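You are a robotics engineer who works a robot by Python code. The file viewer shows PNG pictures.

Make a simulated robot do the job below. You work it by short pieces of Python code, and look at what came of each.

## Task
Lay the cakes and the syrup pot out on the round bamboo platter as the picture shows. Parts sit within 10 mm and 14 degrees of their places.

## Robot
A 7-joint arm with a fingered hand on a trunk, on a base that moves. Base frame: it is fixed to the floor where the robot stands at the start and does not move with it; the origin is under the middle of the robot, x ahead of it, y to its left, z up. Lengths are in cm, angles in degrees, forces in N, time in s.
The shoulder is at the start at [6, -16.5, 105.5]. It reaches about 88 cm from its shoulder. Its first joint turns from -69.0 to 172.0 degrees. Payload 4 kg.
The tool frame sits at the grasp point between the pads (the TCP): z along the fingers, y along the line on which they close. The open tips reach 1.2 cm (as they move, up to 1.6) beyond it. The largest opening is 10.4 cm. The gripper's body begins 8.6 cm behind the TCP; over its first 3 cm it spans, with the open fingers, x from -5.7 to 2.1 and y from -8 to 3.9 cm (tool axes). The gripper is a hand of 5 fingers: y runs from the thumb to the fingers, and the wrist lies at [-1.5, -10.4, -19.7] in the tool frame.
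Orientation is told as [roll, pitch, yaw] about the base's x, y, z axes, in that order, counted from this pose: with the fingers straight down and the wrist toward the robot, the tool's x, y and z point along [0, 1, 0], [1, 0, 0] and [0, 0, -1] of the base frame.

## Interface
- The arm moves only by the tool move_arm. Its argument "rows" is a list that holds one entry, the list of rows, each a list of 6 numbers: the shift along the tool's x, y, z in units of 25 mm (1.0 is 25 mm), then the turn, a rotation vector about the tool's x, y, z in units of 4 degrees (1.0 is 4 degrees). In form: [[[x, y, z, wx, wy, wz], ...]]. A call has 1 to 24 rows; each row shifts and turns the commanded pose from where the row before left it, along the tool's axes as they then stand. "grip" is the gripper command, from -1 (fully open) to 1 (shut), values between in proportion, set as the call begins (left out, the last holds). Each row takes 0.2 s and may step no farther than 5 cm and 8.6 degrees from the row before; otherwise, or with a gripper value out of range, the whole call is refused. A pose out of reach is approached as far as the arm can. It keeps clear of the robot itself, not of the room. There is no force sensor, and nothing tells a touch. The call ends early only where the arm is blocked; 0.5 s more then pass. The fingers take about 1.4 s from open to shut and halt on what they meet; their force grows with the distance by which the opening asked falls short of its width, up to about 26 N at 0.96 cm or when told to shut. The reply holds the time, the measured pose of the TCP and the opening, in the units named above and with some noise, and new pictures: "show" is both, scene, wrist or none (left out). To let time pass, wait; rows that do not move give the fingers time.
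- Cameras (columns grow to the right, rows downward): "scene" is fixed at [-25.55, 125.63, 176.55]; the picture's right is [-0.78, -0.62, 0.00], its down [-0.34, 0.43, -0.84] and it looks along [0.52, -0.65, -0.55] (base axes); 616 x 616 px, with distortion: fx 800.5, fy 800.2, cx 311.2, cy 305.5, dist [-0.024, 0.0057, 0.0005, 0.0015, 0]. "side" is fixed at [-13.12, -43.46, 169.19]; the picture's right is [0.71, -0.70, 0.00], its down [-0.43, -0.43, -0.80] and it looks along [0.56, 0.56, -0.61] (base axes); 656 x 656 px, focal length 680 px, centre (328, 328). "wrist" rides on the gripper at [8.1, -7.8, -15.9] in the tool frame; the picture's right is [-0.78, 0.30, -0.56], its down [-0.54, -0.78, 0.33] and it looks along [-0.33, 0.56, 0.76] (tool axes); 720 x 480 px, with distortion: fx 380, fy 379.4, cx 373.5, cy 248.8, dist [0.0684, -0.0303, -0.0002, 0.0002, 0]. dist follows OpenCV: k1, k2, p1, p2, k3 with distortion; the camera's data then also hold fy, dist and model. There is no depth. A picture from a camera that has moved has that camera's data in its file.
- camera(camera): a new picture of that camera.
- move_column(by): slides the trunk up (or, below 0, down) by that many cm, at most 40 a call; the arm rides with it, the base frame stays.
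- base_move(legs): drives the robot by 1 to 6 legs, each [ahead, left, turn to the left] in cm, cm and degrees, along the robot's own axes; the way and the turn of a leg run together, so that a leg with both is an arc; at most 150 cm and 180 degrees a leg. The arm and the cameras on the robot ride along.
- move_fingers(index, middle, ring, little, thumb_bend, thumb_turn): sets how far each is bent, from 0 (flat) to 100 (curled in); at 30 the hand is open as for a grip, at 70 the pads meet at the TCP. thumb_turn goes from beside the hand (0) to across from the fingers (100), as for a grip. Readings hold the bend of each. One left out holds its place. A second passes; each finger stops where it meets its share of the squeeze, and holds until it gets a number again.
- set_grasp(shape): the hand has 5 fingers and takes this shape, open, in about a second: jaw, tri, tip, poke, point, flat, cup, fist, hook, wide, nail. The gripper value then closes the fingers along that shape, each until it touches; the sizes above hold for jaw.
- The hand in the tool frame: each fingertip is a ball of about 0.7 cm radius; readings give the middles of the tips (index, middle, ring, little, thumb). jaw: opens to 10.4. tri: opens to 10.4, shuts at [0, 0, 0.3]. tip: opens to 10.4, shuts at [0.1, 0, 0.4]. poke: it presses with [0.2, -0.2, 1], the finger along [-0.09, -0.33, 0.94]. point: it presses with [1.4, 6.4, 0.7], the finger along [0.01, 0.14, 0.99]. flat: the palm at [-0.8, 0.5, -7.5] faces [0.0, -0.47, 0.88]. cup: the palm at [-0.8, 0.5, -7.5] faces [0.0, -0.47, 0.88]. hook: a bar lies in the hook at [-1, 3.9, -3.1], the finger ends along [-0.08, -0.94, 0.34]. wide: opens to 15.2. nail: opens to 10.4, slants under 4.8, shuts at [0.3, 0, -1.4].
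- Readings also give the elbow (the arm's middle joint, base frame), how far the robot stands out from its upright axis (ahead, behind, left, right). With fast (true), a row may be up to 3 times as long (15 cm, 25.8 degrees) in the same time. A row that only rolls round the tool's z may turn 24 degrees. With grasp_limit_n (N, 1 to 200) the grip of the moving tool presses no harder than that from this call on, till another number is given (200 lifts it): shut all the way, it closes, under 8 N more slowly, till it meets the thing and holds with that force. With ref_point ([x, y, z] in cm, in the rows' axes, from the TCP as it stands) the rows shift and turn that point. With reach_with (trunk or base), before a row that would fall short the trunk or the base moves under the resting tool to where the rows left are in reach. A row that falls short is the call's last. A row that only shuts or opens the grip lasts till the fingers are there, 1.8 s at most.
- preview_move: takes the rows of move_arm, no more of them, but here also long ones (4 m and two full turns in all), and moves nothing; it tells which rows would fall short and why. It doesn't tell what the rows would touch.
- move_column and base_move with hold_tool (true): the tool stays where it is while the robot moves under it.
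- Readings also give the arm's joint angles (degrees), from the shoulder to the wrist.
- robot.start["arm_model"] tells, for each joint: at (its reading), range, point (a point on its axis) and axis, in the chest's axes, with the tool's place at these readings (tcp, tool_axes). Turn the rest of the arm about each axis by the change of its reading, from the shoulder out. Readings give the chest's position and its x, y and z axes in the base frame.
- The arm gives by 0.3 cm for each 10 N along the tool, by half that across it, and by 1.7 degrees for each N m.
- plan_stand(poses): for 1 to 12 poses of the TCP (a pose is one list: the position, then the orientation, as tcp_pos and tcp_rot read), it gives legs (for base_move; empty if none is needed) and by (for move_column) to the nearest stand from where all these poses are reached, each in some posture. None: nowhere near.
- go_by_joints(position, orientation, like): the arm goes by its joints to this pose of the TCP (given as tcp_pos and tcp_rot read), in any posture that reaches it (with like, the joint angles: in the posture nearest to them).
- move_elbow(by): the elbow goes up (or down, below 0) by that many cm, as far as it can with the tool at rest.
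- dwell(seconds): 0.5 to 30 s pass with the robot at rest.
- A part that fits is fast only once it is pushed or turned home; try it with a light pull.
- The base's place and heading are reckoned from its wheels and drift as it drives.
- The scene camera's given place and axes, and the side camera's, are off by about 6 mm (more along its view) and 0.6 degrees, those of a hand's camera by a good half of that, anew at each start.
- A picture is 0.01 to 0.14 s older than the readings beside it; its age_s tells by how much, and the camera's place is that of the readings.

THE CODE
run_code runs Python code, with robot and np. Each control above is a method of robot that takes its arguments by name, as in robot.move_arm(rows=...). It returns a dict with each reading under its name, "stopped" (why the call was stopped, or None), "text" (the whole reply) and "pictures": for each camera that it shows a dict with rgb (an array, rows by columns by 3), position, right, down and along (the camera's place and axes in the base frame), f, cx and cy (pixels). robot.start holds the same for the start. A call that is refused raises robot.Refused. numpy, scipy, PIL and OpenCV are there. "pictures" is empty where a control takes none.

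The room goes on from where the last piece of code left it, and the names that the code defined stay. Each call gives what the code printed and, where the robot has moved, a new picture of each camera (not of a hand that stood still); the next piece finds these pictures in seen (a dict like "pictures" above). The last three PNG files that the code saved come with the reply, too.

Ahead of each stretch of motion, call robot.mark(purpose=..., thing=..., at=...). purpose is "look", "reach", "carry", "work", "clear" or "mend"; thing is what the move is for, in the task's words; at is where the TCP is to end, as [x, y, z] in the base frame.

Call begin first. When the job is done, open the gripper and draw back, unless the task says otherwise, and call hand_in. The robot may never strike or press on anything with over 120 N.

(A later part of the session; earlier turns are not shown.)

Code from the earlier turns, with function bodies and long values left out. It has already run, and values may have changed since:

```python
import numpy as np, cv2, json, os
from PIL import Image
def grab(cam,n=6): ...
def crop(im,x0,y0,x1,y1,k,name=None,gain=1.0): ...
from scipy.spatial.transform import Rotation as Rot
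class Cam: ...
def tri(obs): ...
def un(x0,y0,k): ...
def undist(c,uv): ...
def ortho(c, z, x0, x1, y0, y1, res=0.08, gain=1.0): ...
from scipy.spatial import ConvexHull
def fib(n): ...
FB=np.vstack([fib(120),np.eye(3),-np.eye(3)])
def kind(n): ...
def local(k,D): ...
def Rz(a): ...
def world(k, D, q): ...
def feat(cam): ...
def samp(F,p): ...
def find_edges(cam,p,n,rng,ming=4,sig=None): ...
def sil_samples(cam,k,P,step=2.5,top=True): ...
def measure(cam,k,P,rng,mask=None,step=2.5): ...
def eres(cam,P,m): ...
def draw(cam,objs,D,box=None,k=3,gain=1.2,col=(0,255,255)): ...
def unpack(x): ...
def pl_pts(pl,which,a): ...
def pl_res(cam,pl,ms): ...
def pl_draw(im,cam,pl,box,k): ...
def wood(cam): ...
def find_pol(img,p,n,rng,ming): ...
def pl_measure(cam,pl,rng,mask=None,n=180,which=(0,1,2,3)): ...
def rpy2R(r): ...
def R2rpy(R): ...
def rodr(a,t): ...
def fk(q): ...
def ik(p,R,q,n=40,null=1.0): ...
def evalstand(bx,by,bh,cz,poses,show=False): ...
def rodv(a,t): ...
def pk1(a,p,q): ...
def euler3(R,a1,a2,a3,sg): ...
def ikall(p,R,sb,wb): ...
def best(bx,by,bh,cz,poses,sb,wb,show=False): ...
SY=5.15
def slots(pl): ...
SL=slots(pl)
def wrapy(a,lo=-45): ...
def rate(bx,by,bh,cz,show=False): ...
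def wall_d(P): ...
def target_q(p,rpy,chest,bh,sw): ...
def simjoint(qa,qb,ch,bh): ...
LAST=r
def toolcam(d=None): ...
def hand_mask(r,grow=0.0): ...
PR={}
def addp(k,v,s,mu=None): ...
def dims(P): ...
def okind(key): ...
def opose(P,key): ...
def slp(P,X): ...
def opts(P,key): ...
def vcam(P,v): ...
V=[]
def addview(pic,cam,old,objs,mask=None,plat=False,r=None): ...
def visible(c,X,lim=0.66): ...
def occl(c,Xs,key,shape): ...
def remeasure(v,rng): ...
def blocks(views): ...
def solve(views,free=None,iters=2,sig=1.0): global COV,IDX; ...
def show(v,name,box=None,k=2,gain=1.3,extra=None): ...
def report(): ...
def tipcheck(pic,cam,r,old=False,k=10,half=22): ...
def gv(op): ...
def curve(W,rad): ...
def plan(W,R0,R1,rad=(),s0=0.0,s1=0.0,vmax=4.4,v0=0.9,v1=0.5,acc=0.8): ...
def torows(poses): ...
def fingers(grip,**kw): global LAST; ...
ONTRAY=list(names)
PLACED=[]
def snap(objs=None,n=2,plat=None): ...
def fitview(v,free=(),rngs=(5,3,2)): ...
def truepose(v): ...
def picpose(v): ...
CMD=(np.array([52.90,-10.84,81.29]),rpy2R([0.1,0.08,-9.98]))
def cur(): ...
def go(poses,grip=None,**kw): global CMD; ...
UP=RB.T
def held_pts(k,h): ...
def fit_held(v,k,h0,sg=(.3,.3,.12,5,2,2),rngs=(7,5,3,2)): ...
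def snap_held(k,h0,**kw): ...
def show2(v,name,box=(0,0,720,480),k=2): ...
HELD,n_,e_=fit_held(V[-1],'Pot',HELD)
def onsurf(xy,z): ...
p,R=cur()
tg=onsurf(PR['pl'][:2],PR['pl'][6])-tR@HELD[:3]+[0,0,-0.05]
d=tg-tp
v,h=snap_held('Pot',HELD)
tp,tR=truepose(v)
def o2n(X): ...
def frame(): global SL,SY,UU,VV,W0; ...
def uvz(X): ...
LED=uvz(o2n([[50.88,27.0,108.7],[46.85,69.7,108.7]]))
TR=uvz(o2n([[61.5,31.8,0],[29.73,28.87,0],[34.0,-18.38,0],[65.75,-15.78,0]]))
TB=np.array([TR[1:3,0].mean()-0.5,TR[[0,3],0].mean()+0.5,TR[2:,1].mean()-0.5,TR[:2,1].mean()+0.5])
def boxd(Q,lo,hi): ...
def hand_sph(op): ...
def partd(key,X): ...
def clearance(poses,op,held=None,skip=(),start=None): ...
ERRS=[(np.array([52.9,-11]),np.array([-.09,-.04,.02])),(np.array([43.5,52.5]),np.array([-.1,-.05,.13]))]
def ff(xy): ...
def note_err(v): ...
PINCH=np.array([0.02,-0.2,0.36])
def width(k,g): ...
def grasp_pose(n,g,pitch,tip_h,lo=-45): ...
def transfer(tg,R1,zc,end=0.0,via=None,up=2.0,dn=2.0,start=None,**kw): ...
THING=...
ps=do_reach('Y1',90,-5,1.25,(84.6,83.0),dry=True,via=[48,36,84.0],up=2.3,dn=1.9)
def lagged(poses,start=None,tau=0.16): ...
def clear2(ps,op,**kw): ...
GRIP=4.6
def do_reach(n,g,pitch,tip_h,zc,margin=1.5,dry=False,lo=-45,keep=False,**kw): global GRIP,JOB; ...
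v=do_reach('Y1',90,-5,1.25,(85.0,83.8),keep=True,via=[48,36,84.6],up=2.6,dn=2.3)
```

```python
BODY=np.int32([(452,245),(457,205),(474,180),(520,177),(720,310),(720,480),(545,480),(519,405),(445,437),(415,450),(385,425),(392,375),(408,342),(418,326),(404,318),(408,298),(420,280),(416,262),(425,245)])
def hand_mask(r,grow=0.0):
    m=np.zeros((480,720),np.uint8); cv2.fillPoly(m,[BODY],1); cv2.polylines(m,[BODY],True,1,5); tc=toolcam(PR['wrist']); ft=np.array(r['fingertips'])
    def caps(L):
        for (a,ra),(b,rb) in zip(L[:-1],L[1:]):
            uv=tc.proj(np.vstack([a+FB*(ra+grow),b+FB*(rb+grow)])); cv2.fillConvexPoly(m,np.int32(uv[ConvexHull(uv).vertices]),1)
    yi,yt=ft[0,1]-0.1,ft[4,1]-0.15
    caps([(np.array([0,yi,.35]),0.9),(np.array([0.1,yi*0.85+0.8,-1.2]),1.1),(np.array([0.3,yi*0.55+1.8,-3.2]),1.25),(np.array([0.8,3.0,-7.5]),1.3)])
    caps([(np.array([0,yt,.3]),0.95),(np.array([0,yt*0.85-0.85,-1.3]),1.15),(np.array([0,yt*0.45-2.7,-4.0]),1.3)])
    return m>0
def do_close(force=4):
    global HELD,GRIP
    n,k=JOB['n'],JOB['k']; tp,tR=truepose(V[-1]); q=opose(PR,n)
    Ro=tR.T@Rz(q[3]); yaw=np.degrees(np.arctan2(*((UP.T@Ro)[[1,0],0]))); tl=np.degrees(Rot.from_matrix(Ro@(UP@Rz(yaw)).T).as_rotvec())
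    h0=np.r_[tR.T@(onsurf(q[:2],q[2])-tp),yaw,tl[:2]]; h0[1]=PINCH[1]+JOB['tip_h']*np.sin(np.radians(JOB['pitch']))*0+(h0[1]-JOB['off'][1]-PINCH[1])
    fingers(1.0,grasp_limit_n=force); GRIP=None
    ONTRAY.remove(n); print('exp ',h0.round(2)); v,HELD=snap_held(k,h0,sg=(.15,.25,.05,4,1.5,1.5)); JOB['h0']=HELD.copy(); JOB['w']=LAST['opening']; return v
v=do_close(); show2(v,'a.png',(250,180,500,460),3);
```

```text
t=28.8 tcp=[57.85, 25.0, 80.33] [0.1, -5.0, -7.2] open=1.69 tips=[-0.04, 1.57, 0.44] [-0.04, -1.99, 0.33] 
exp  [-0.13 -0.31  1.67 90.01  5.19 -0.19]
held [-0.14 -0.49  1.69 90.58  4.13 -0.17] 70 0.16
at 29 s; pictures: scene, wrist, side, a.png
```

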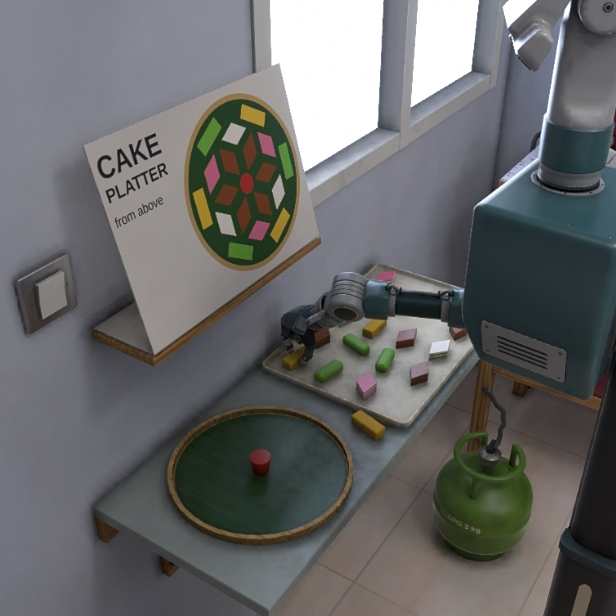

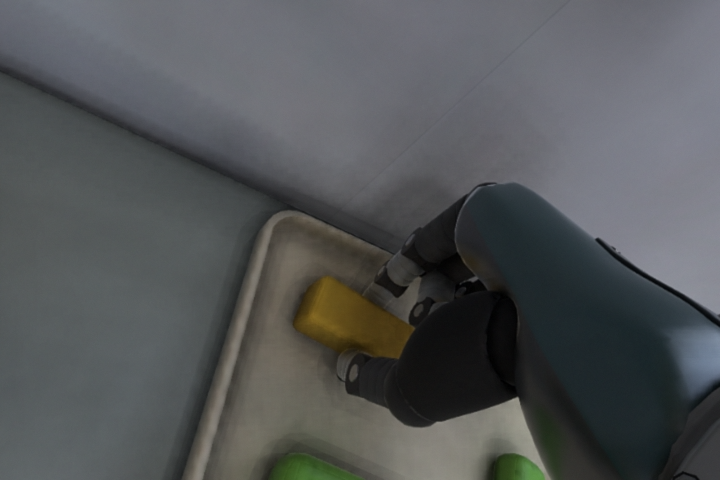

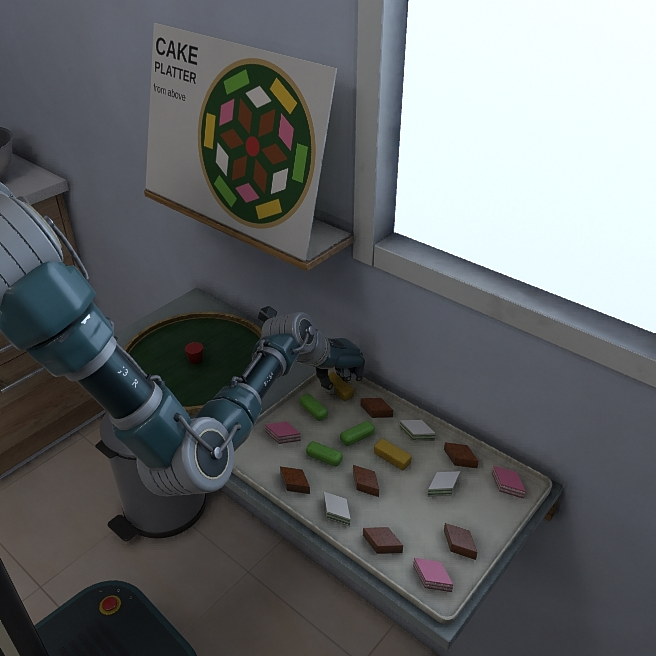

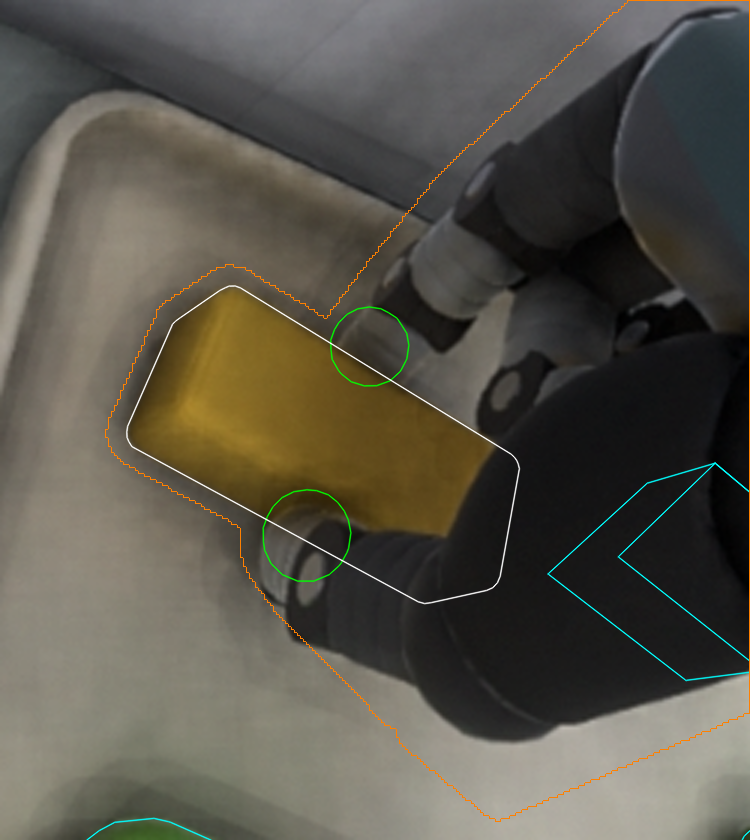

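```python
def held_yaw(h,R):
    a=R@Rot.from_rotvec(np.radians([h[4],h[5],0])).as_matrix()@UP@Rz(h[3])[:,0]; return np.degrees(np.arctan2(a[1],a[0]))
def place_pose(h,want_yaw):
    q=JOB['goal']; R=rpy2R([0,JOB['pitch'],want_yaw]); d=(q[3]-held_yaw(h,R)+90)%180-90; R=Rz(d)@R
    return onsurf(q[:2],PR['pl'][6])-R@h[:3],R
def do_carry(sn,zc,shift=(0,0),end=2.4,dry=False,lo=-45,**kw):
    global HELD
    q=SL[sn].copy(); q[:2]+=shift; JOB.update(slot=sn,goal=q,shift=np.array(shift,float)); JOB['pyaw']=wrapy(q[3]+JOB['g'],lo); k=JOB['k']
    tg,R1=place_pose(HELD,JOB['pyaw']); ps=transfer(tg-ff(tg),R1,zc,end=end,**kw)
    w=width(k,JOB['g'])-0.25; cl=clear2(ps,w,held=(k,HELD)); pv=robot.preview_move(rows=[torows(ps)])['text'].split('\n')[0]
    print(sn,'carry',len(ps),tg.round(1),R2rpy(R1).round(0),cl,pv,'\n  descent',clearance([(tg,R1)],w,held=(k,HELD),start=(tg+[0,0,end],R1)))
    if dry: return ps
    assert pv.startswith('every') and min([c[0] for c in cl.values()]+[1])>0.15
    robot.mark(purpose='carry',thing=THING[k],at=[float(x) for x in tg.round(1)])
    go(ps); v,HELD=snap_held(k,HELD,sg=(.15,.15,.1,3,3,3)); print('fit',fitview(v)); note_err(v); print('err',ERRS[-1][1].round(2),'slip',(HELD-JOB['h0']).round(2)); return v
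def rad(sn,d): a=SL[sn][:2]-PR['pl'][:2]; return a/np.linalg.norm(a)*d
PINCH[1]=-0.28
v=do_carry('Y@330',(83.8,83.8),shift=rad('Y@330',-0.1)); show2(v,'a.png');
```

```text
Y@330 carry 11 [54.5 47.3 80.3] [ -0.  -5. -26.] {'wall': (2.17, 'idx', 0.0)} every row is in reach 
  descent {'rim': (0.31, 'idx', np.int64(0))}
t=31.6 n=11 tcp=[54.86, 47.29, 82.65] [0.1, -4.8, -25.8] err=[0.26 0.02 0.06] [0.2 0.1 0.2] open=1.75 q=[25.0, -1.3, -48.2, 74.8, -22.9, -81.3, 76.1] elb=[21.34, 27.56, 101.72] 
held [-0.09 -0.51  1.68 90.59  4.68  0.7 ] 69 0.1
fit (58, 0.19)
err [ 0.17 -0.14 -0.02] slip [ 0.05 -0.02 -0.01  0.02  0.55  0.87]
at 32 s; pictures: scene, wrist, side, a.png
```

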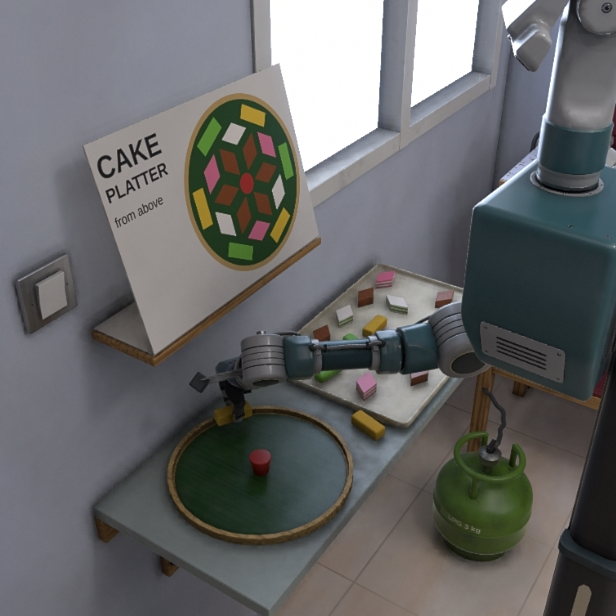

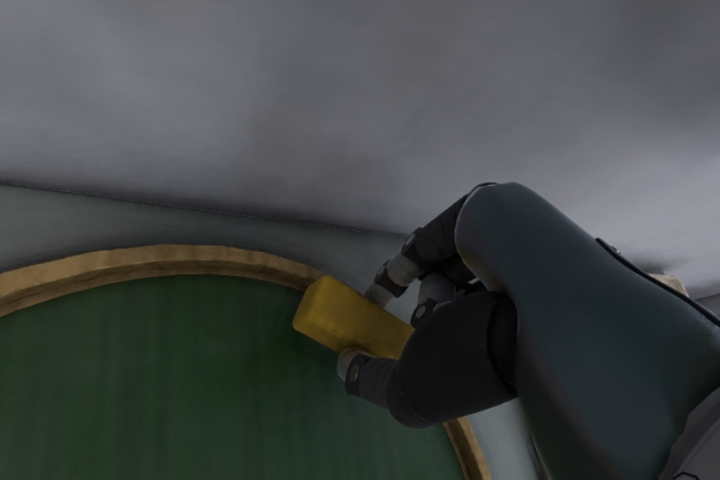

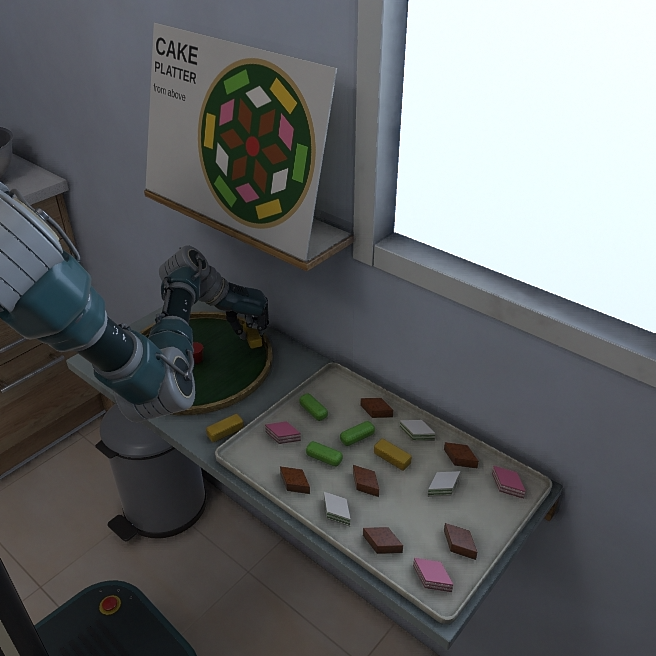

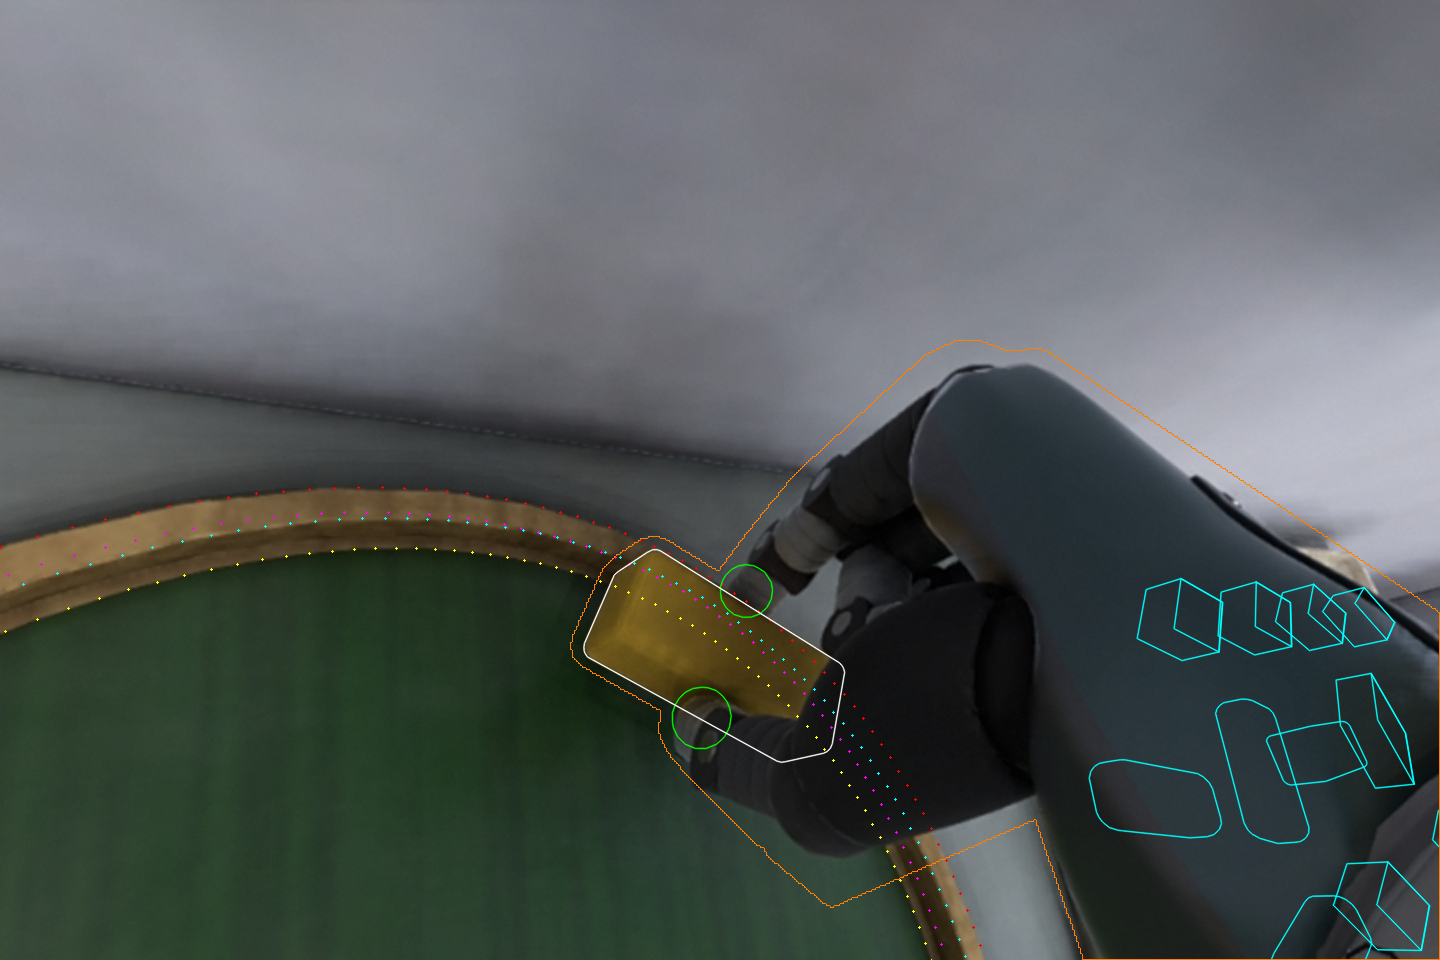

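```python
def gsolve(n=1):
    for i in range(n): o=solve(V,iters=1)
    frame(); return o
def do_lower(op,press=0.06):
    global HELD,GRIP
    n,k=JOB['n'],JOB['k']; q=SL[JOB['slot']].copy(); q[:2]+=JOB['shift']; JOB['goal']=q
    p,R=cur(); tp,tR=truepose(V[-1]); h=HELD.copy()
    d=(q[3]-held_yaw(h,tR)+90)%180-90; R1=Rz(d)@R; tg=onsurf(q[:2],PR['pl'][6])-Rz(d)@tR@h[:3]-[0,0,press]; dp=tg-tp
    e=p+dp; m=np.r_[e[:2],p[2]-0.7]
    print('lower',dp.round(2),'turn',round(d,1),clearance([(tg,Rz(d)@tR)],op-0.2,start=(tg+[0,0,.1],Rz(d)@tR)))
    assert np.linalg.norm(dp[:2])<0.9 and abs(d)<8
    go(plan([p,m,e],R,R1,[0.3],s1=1.2,v0=0.8,v1=0.35,acc=0.4))
    robot.mark(purpose='clear',thing=THING[k],at=[float(x) for x in (tg+[0,0,3]).round(1)])
    fingers(gv(op)); GRIP=op
    addp('o'+n+'*',[q[0],q[1],q[3]],[1,1,20]); PLACED.append(n+'*'); GOAL[n+'*']=JOB['slot']
    v=snap(); print('fit',fitview(v,['o'+n+'*'])); o=PR['o'+n+'*']; s=SL[JOB['slot']]
    print(n,'placed: off slot',(o[:2]-s[:2]).round(2),'deg',round((o[2]-s[3]+90)%180-90,1)); return v
GOAL={'Pot*':'Pot'}
print(gsolve(2)); report(); a,b=truepose(V[-1]),picpose(V[-1]); print(a[0].round(2),b[0].round(2))
HELD,_,_=fit_held(V[-1],'Y',HELD,sg=(.15,.15,.05,3,1,1),rngs=(2,)); print(HELD.round(2))
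v=do_lower(3.05); show2(v,'a.png',(200,150,560,480),3);
```

```text
(4384, 0.13)
scene [-0.12 -0.06 -0.09 -0.22  0.02  0.04] +- 
side [-0.02 -0.12  0.13 -0.03  0.45  0.05] +- 
wrist [-0.13 -0.16  0.11  0.1  -0.14  0.12] +- [0.12 0.11 0.17 0.08 0.08 0.08]
drift [ 0.11 -0.95 -0.56] +- [0.11 0.1  0.1 ]
z [78.51 78.02] +- [0.2 0.2]
pl [43.42 52.6  15.72 14.93 14.56 79.6  78.59 78.09] +- 
slope [ 0.    -0.001] +- 
dia [6.85 3.97 1.87 1.98] +- 
Y [6.5  2.53 2.18 0.34] +- 
G [6.55 2.57 2.18 0.77] +- 
pot [1.84 1.39 3.11] +- 
v6 [-0.05  0.03  0.01  0.03  0.04  0.  ] +- 
v7 [-0.   -0.04 -0.01 -0.05 -0.   -0.02] +- 
v8 [-0.05  0.02 -0.    0.01  0.05 -0.01] +- 
v9 [ 0.03  0.03 -0.    0.01 -0.03  0.01] +- 
v10 [-0.    0.02  0.01  0.01 -0.   -0.01] +- 
v11 [0. 0. 0. 0. 0. 0.] +- 
v12 [ 0.04 -0.04 -0.01 -0.02 -0.03  0.02] +- 
[54.73 47.2  82.53] [54.71 47.23 82.47]
[-0.04 -0.44  1.68 90.46  4.72  0.67]
lower [-0.23  0.17 -2.3 ] turn -0.1 {'rim': (0.1, 'idx', np.int64(0))}
t=32.6 n=4 tcp=[54.44, 47.51, 80.48] [0.1, -4.8, -25.8] err=[0.07 0.07 0.18] [0.2 0.1 0.2] open=1.76 q=[26.2, -0.4, -52.4, 71.2, -21.0, -79.4, 80.8] elb=[21.56, 27.46, 102.21] 
t=34.2 tcp=[54.48, 47.49, 80.48] [0.1, -4.8, -25.8] open=3.01 tips=[-0.04, 2.16, 0.47] [0.02, -2.24, 0.36] 
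fit (117, 0.23)
Y1 placed: off slot [-0.18  0.13] deg 0.1
at 34 s; pictures: scene, wrist, side, a.png
```

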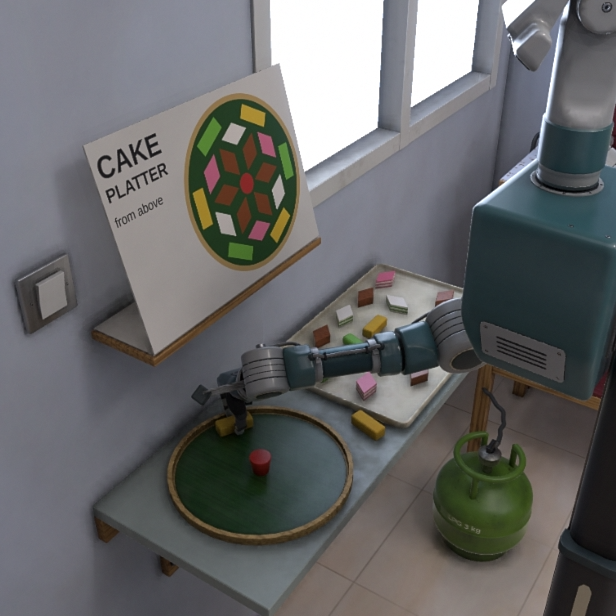

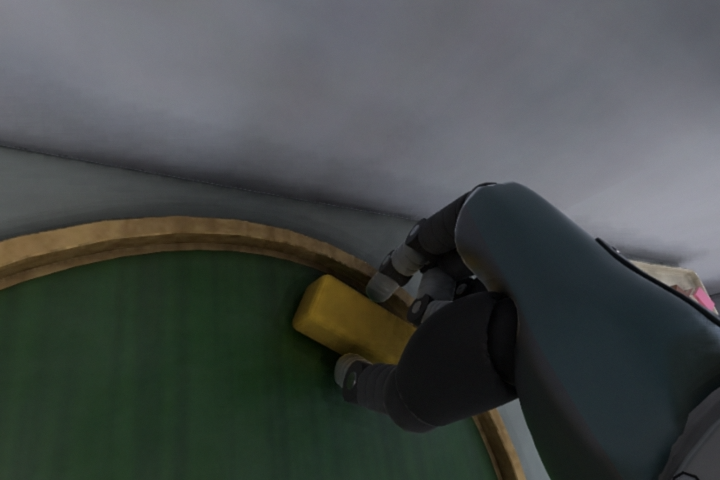

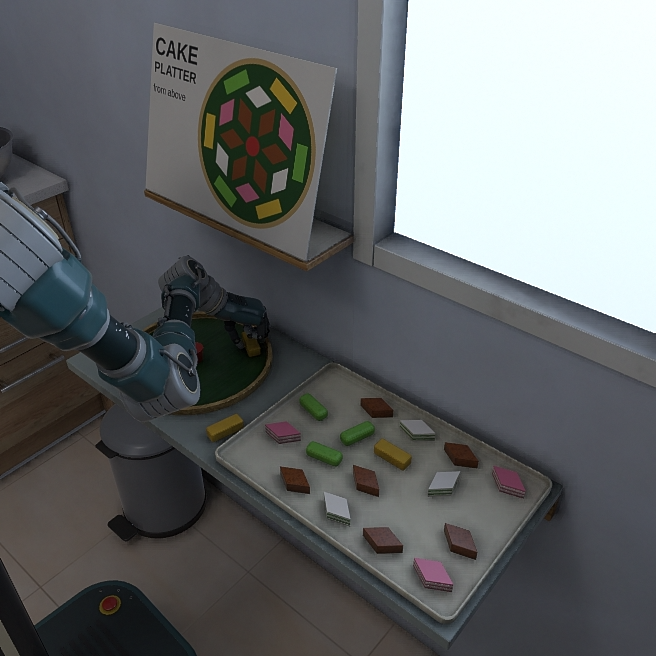

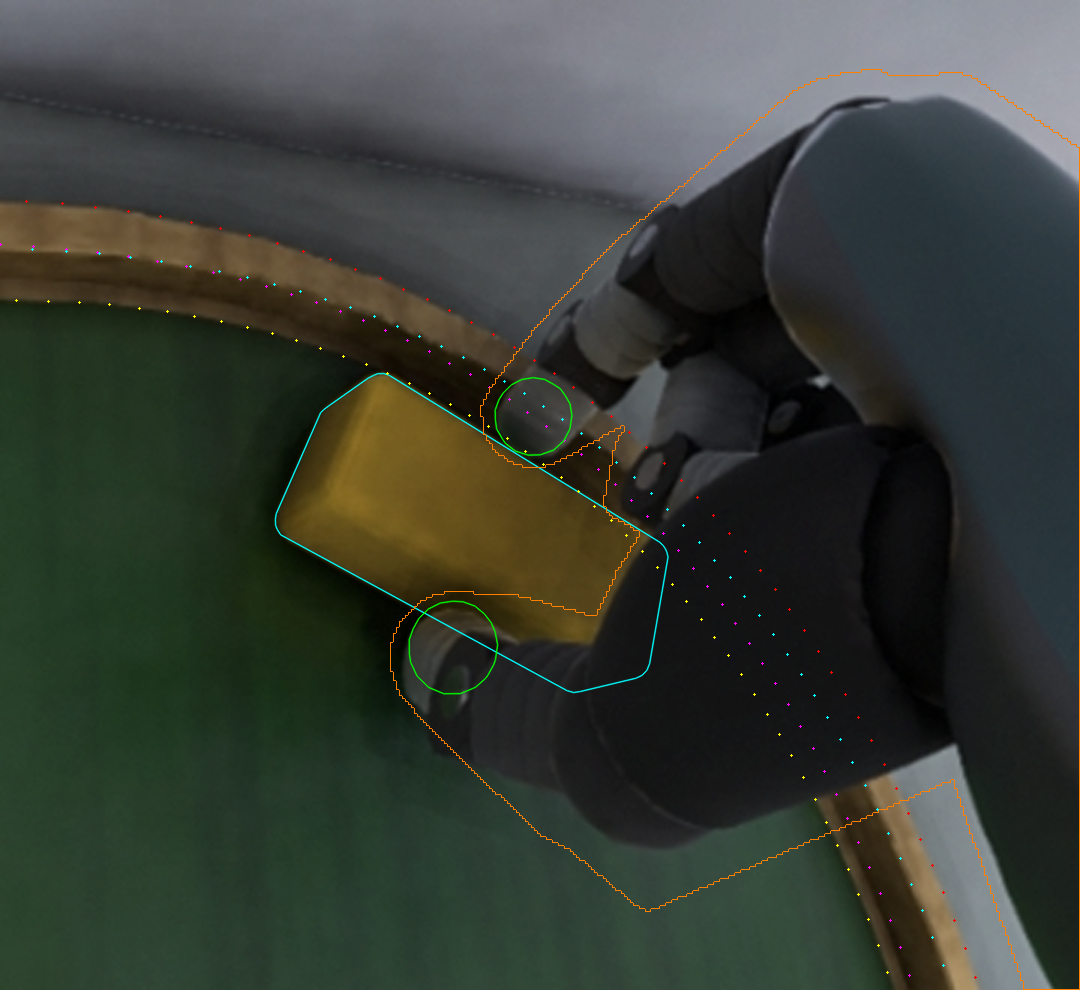

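```python
PINCH=np.array([0.0,-0.18,0.38])
def hand_sph(op):
    a=op/2+0.74; yi=a-0.07; yt=-a-0.1
    S=[(0,yi,0.42,0.62),(0,yi+0.35,0.3,0.36),(0.1,yi+0.5,-1.1,0.8),(0.3,max(3.3,yi*0.6+2.0),-3.2,0.95),(0.8,3.0,-7.5,1.3),
       (0,yt,0.33,0.68),(0,yt-0.65,0.55,0.38),(0,yt-0.45,-1.5,1.0),(0,min(-3.6,yt-0.9),-4,1.3),
       (-1,3.1,-3.0,1.0),(-1,0.9,-2.9,0.9),(-2.8,3.0,-3.6,1.0),(-2.7,0.8,-3.8,0.9),(-4.6,2.6,-4.8,1.0),(-4.6,2.6,-8,1.2),(-1.2,2.8,-8.3,1.3),
       (-1.5,-10.4,-19.7,5.2),(-1.5,-6.9,-15.2,3.8),(8.6,-8.6,-17,2.6)]
    return np.array(S)
def do_reach(n,g,pitch,tip_h,zc,margin=1.3,dry=False,lo=-45,keep=False,hover=0,**kw):
    global JOB,GRIP
    k=kind(n); tg,R1=grasp_pose(n,g,pitch,tip_h,lo); op=width(k,g)+margin
    if keep or abs(op-GRIP)<0.4: op=GRIP
    ps=transfer(tg-ff(tg),R1,zc,end=hover,**kw); op1=GRIP if hover else op
    cl=clear2(ps,op1-0.05,skip=[PLACED[-1]]); cl2=clear2(ps,min(op1,GRIP)-0.05); pv=robot.preview_move(rows=[torows(ps)])['text'].split('\n')[0]
    print(n,'reach',len(ps),tg.round(1),R2rpy(R1).round(0),'op',round(op,2),cl,'left:',cl2.get(PLACED[-1]),pv); JOB=dict(n=n,k=k,g=g,pitch=pitch,tip_h=tip_h,op=op,lo=lo)
    if hover: print('  descent',clearance([(tg,R1)],op,start=(tg+[0,0,hover],R1)))
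    if dry: return ps
    assert pv.startswith('every') and min([c[0] for c in cl.values() if c[2]>1]+[1])>0.05
    robot.mark(purpose='reach',thing=THING[k],at=[float(x) for x in tg.round(1)])
    go(ps,None if op1==GRIP else gv(op1)); GRIP=op1; v=snap(); print('fit',fitview(v)); tp,tR=note_err(v)
    if hover:
        fitview(v,['o'+n],rngs=(2,)); tp,tR=truepose(v); tg,R1=grasp_pose(n,g,pitch,tip_h,lo); p,R=cur(); e=p+tg-tp; assert np.linalg.norm((tg-tp)[:2])<0.7
        go(plan([p,np.r_[e[:2],p[2]-0.6],e],R,R1,[0.3],v0=0.7,v1=0.5,acc=0.5),None if op==GRIP else gv(op)); GRIP=op; v=snap(); print('fit',fitview(v)); note_err(v)
    fitview(v,['o'+n],rngs=(2,)); tp,tR=truepose(v)
    q=opose(PR,n); JOB['off']=tR.T@(onsurf(q[:2],q[2]+tip_h)-tp)-PINCH; print('part off pinch (tool)',JOB['off'].round(2),'err',ERRS[-1][1].round(2)); return v
def ok_off(): assert abs(JOB['off'][0])<0.35 and abs(JOB['off'][1])<0.4 and abs(JOB['off'][2])<0.25
print(gsolve())
v=do_reach('G1',90,-5,1.2,(84.0,84.0),hover=2.3,up=2.2); ok_off(); a=show2(v,None,(200,150,560,480),2)
v=do_close(); Image.fromarray(np.hstack([a,show2(v,None,(200,150,560,480),2)])).save('a.png')
```

```text
(4501, 0.14)
G1 reach 11 [50.3 24.4 80.1] [ 0. -5. -7.] op 3.87 {'rim': (0.25, 'idx', 0.0)} left: (0.16, 'thumb', 0.0) every row is in reach
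  descent {'G1': (0.62, 'thumb', np.int64(0))}
t=36.8 n=11 tcp=[50.23, 24.38, 82.25] [0.3, -4.9, -7.6] err=[-0.09  0.05  0.01] [ 0.3  0.1 -0.2] open=3.02 q=[12.5, 40.3, -42.9, 102.3, 1.6, -59.2, 61.6] elb=[13.7, 4.24, 105.78] 
fit (63, 0.16)
t=37.9 n=4 tcp=[50.49, 24.46, 80.13] [0.3, -4.7, -7.2] err=[-0.03  0.09  0.05] [0.3 0.3 0.1] open=3.77 q=[12.3, 38.6, -43.4, 98.2, 0.2, -55.8, 61.6] elb=[13.6, 5.22, 105.25] 
fit (68, 0.29)
part off pinch (tool) [-0.11 -0.06  0.09] err [-0.13  0.06  0.06]
t=39.5 tcp=[50.5, 24.44, 80.15] [0.3, -4.9, -7.2] open=2.3 tips=[-0.01, 1.82, 0.25] [0.03, -1.65, 0.38] 
exp  [-0.12 -0.28  1.67 89.84  4.87 -0.39]
held [-0.05 -0.17  1.67 90.24  5.05 -0.42] 45 0.15
at 39 s; pictures: scene, wrist, side, a.png
```

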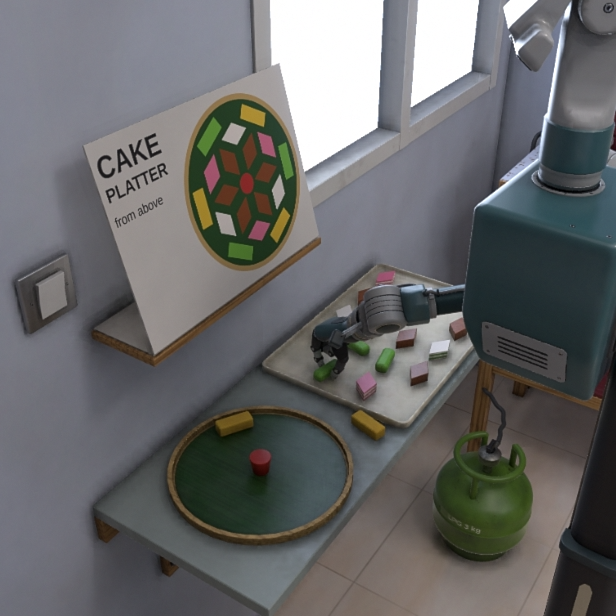

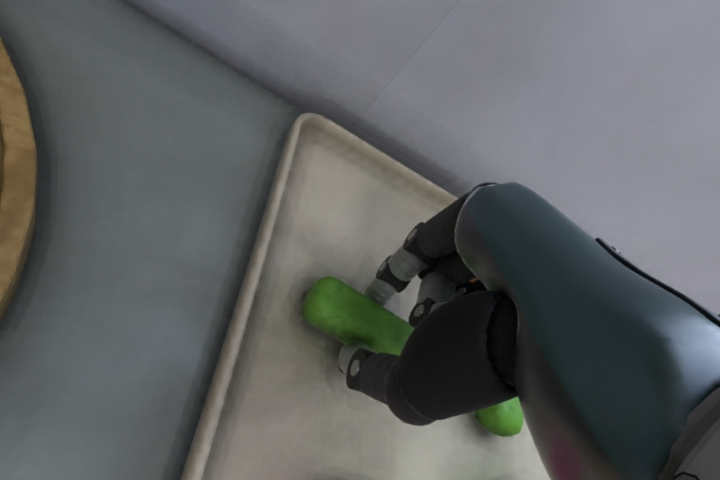

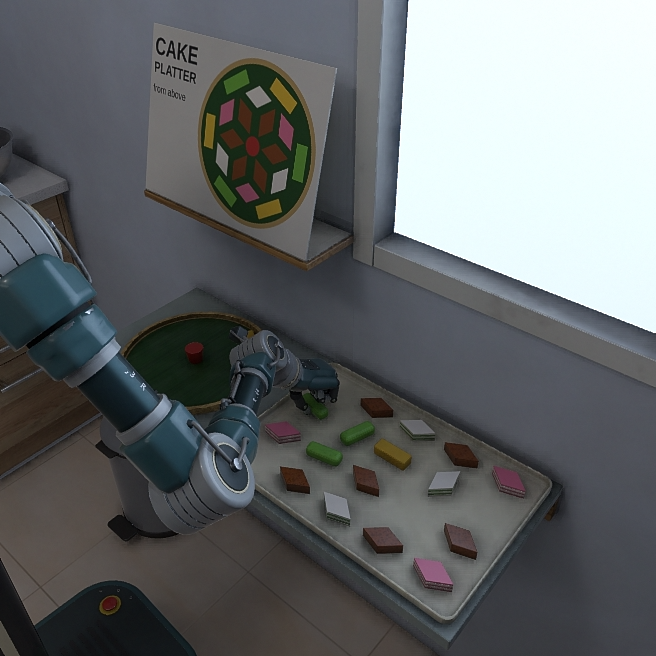

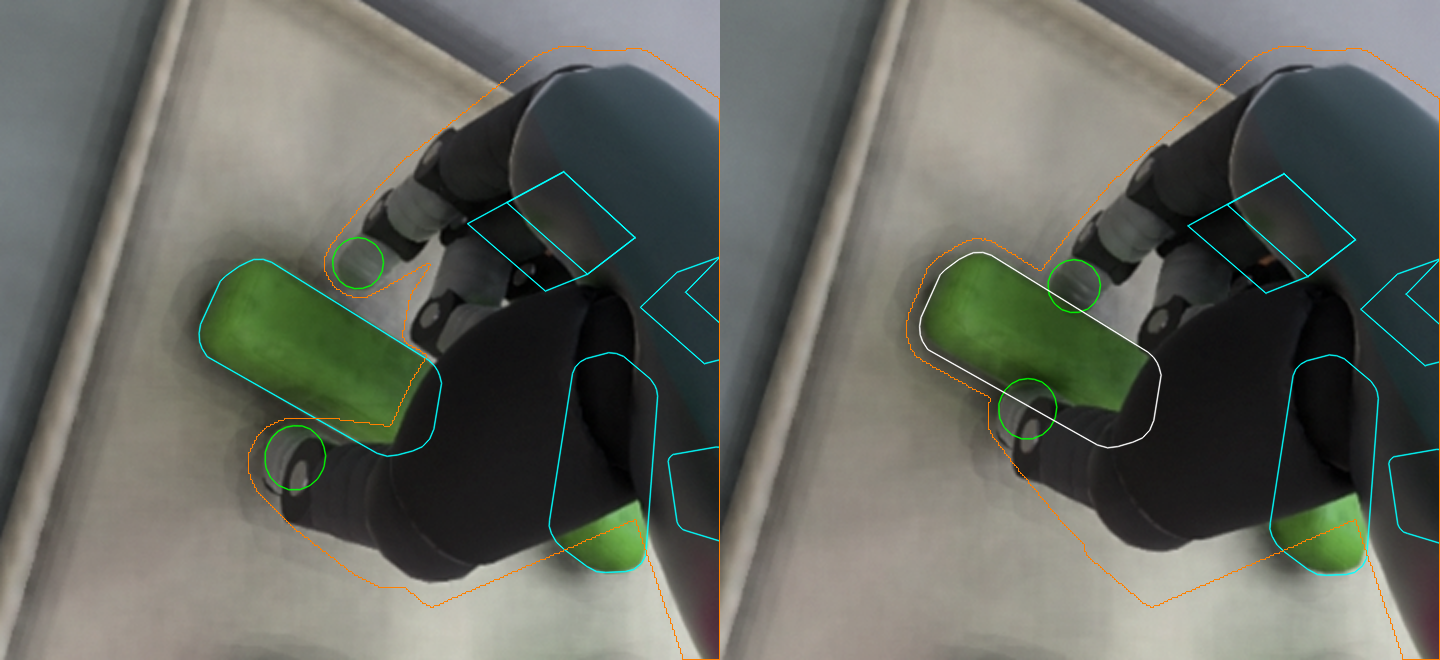

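```python
v=do_carry('G@30',(84.2,83.7),shift=rad('G@30',-0.05)); a=show2(v,None,(0,60,560,480),1.3)
sl=HELD-JOB['h0']; assert np.abs(sl[:3]).max()<0.3 and np.abs(sl[3:]).max()<6
print(gsolve()); HELD,_,_=fit_held(V[-1],'G',HELD,sg=(.15,.15,.05,3,1,1),rngs=(2,))
v=do_lower(3.05); Image.fromarray(np.hstack([a,show2(v,None,(0,60,560,480),1.3)])).save('a.png'); print(PR['wrist'].round(2),PR['pl'].round(2))
```

```text
G@30 carry 13 [53.4 59.4 80.2] [ 0. -5. 34.] {'wall': (2.72, 'curl', 12.0), 'ledge': (2.97, 'wrist', 10.0)} every row is in reach 
  descent {'wall': (2.7, 'curl', np.int64(0)), 'rim': (0.5, 'idx', np.int64(0))}
t=42.6 n=13 tcp=[53.3, 59.53, 82.77] [0.1, -5.0, 34.3] err=[-0.03  0.02  0.18] [ 0.1  0.1 -0.1] open=2.18 q=[35.8, 4.3, -64.6, 72.6, 12.5, -49.3, 32.4] elb=[26.38, 24.91, 104.7] 
held [-0.03 -0.18  1.67 90.91  5.   -0.24] 42 0.12
fit (84, 0.16)
err [-0.19  0.05  0.06] slip [ 0.02 -0.01  0.01  0.68 -0.05  0.18]
(4716, 0.14)
lower [ 0.24 -0.14 -2.45] turn -0.8 {'wall': (2.7, 'curl', np.int64(0)), 'rim': (0.26, 'idx', np.int64(0))}
t=44.3 n=4 tcp=[53.4, 59.53, 80.14] [0.2, -5.0, 33.7] err=[-0.17  0.16 -0.01] [0.2 0.1 0.2] open=2.18 q=[34.7, 3.0, -64.6, 67.8, 10.9, -45.4, 32.9] elb=[25.8, 25.74, 104.52] 
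t=46.0 tcp=[53.29, 59.41, 80.0] [0.1, -4.9, 33.7] open=2.72 tips=[-0.01, 2.08, 0.34] [-0.03, -2.1, 0.29] 
fit (128, 0.22)
G1 placed: off slot [-0.1   0.05] deg -0.0
[-0.11 -0.2   0.15  0.09 -0.18  0.11] [43.51 52.59 15.73 14.94 14.56 79.6  78.59 78.09]
at 46 s; pictures: scene, wrist, side, a.png
```

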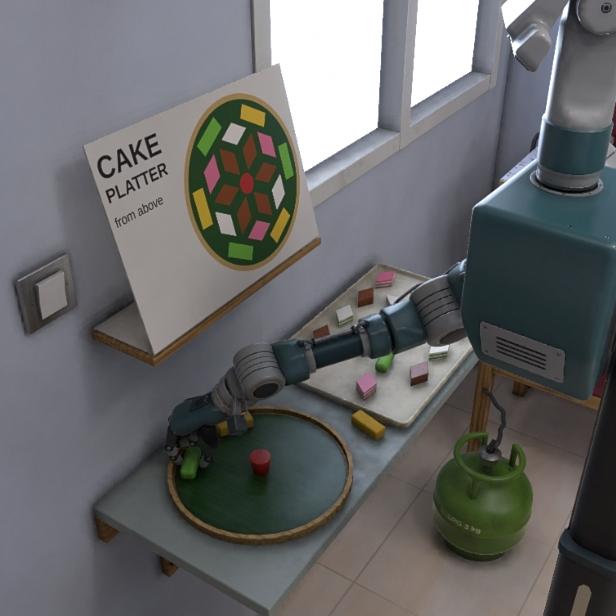

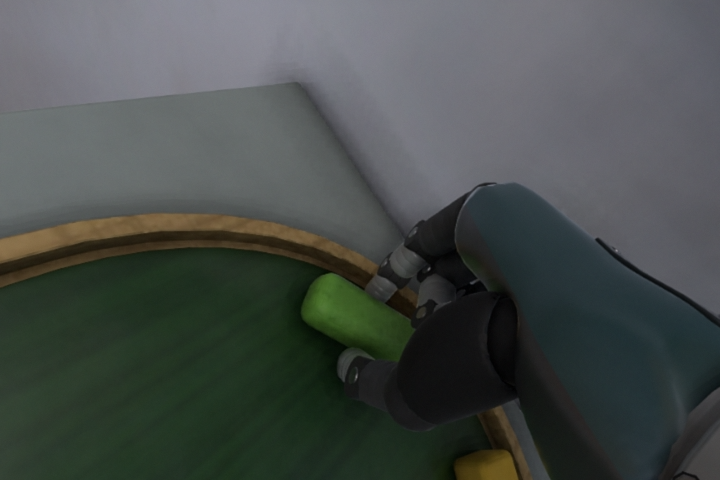

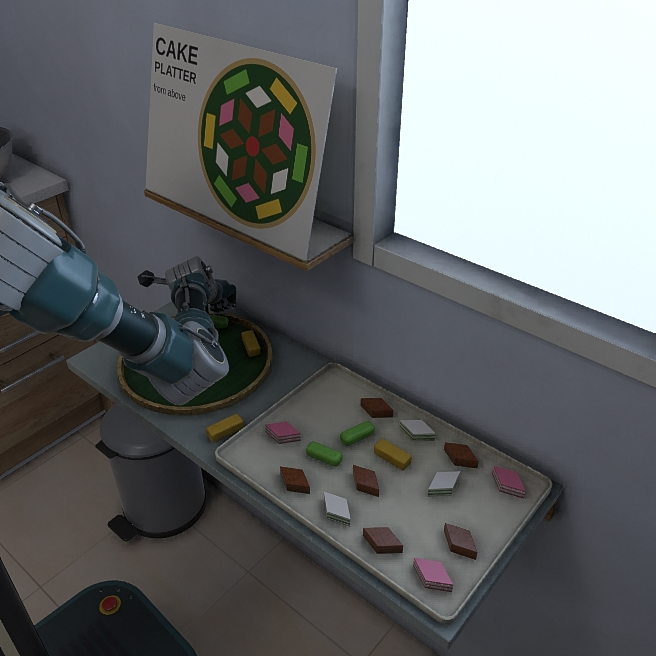

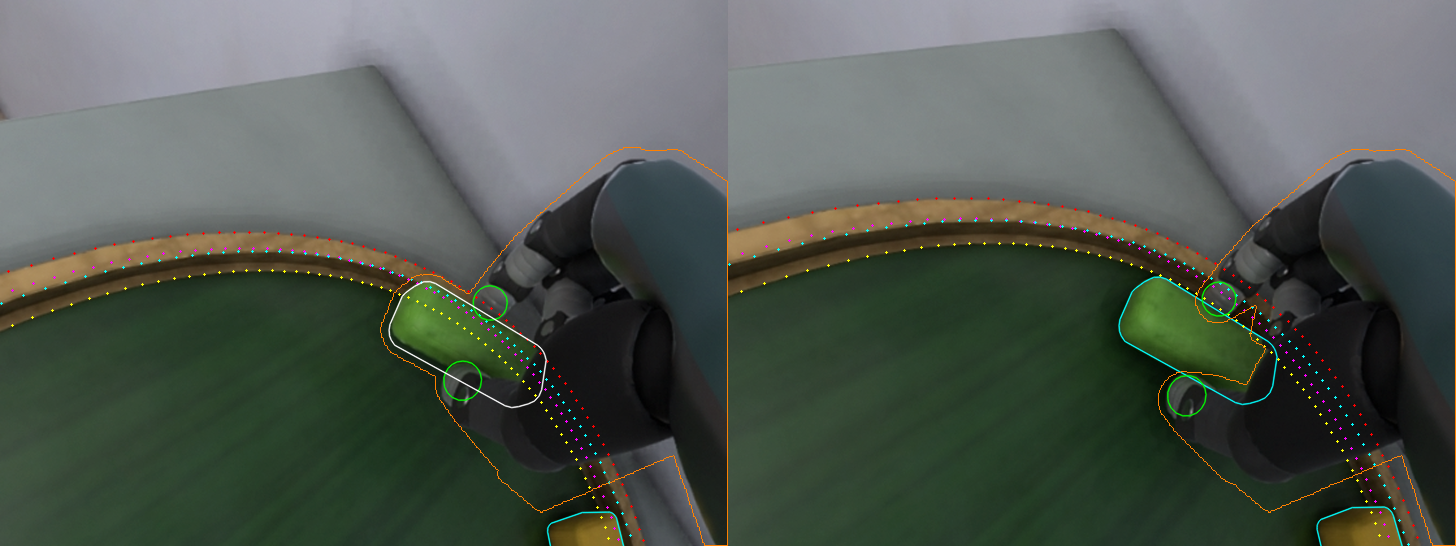

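```python
def pick(n,g,zc,pitch=0,tip_h=1.08,**kw):
    v=do_reach(n,g,pitch,tip_h,zc,**kw); a=show2(v,None,(200,150,560,480),2); Image.fromarray(a).save('a.png'); ok_off()
    v=do_close(); Image.fromarray(np.hstack([a,show2(v,None,(200,150,560,480),2)])).save('a.png')
print(gsolve())
pick('B1',60,(83.8,83.8),hover=2.2,up=2.2,via=[53,40,84.2])
```

```text
(4844, 0.14)
B1 reach 15 [58.7 15.8 79.9] [  0.   0. -14.] op 4.73 {'wall': (1.48, 'idx', 14.0), 'ledge': (2.15, 'wrist', 10.0), 'rim': (0.08, 'idx', 0.0), 'B1': (0.75, 'thumb', 14.0)} left: (0.19, 'thumb', 0.0) every row is in reach
  descent {'wall': (1.31, 'idx', np.int64(0)), 'trayrim': (0.76, 'idx', np.int64(0)), 'B1': (0.63, 'thumb', np.int64(0))}
t=50.0 n=15 tcp=[58.79, 15.72, 82.02] [0.1, -0.1, -13.8] err=[-0.05 -0.05 -0.05] [ 0.1 -0.1  0.1] open=3.13 q=[25.3, 39.6, -40.9, 81.7, 18.1, -54.3, 50.8] elb=[18.96, 4.63, 108.01] 
fit (118, 0.26)
t=51.1 n=4 tcp=[58.68, 15.79, 79.93] [0.2, 0.1, -13.2] err=[-0.15  0.1   0.01] [0.2 0.1 0.2] open=4.66 q=[24.8, 38.2, -41.3, 78.1, 17.3, -50.9, 50.2] elb=[19.18, 5.92, 107.78] 
fit (93, 0.33)
part off pinch (tool) [ 0.01  0.08 -0.13] err [-0.23  0.13 -0.02]
t=52.6 tcp=[58.71, 15.79, 79.97] [0.2, 0.0, -13.2] open=3.18 tips=[0.1, 2.24, 0.41] [-0.03, -2.27, 0.3] 
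exp  [  0.01  -0.18   1.33 119.87  -0.01  -0.33]
held [ -0.17  -0.07   1.33 119.18   0.06   0.02] 52 0.19
at 53 s; pictures: scene, wrist, side, a.png
```

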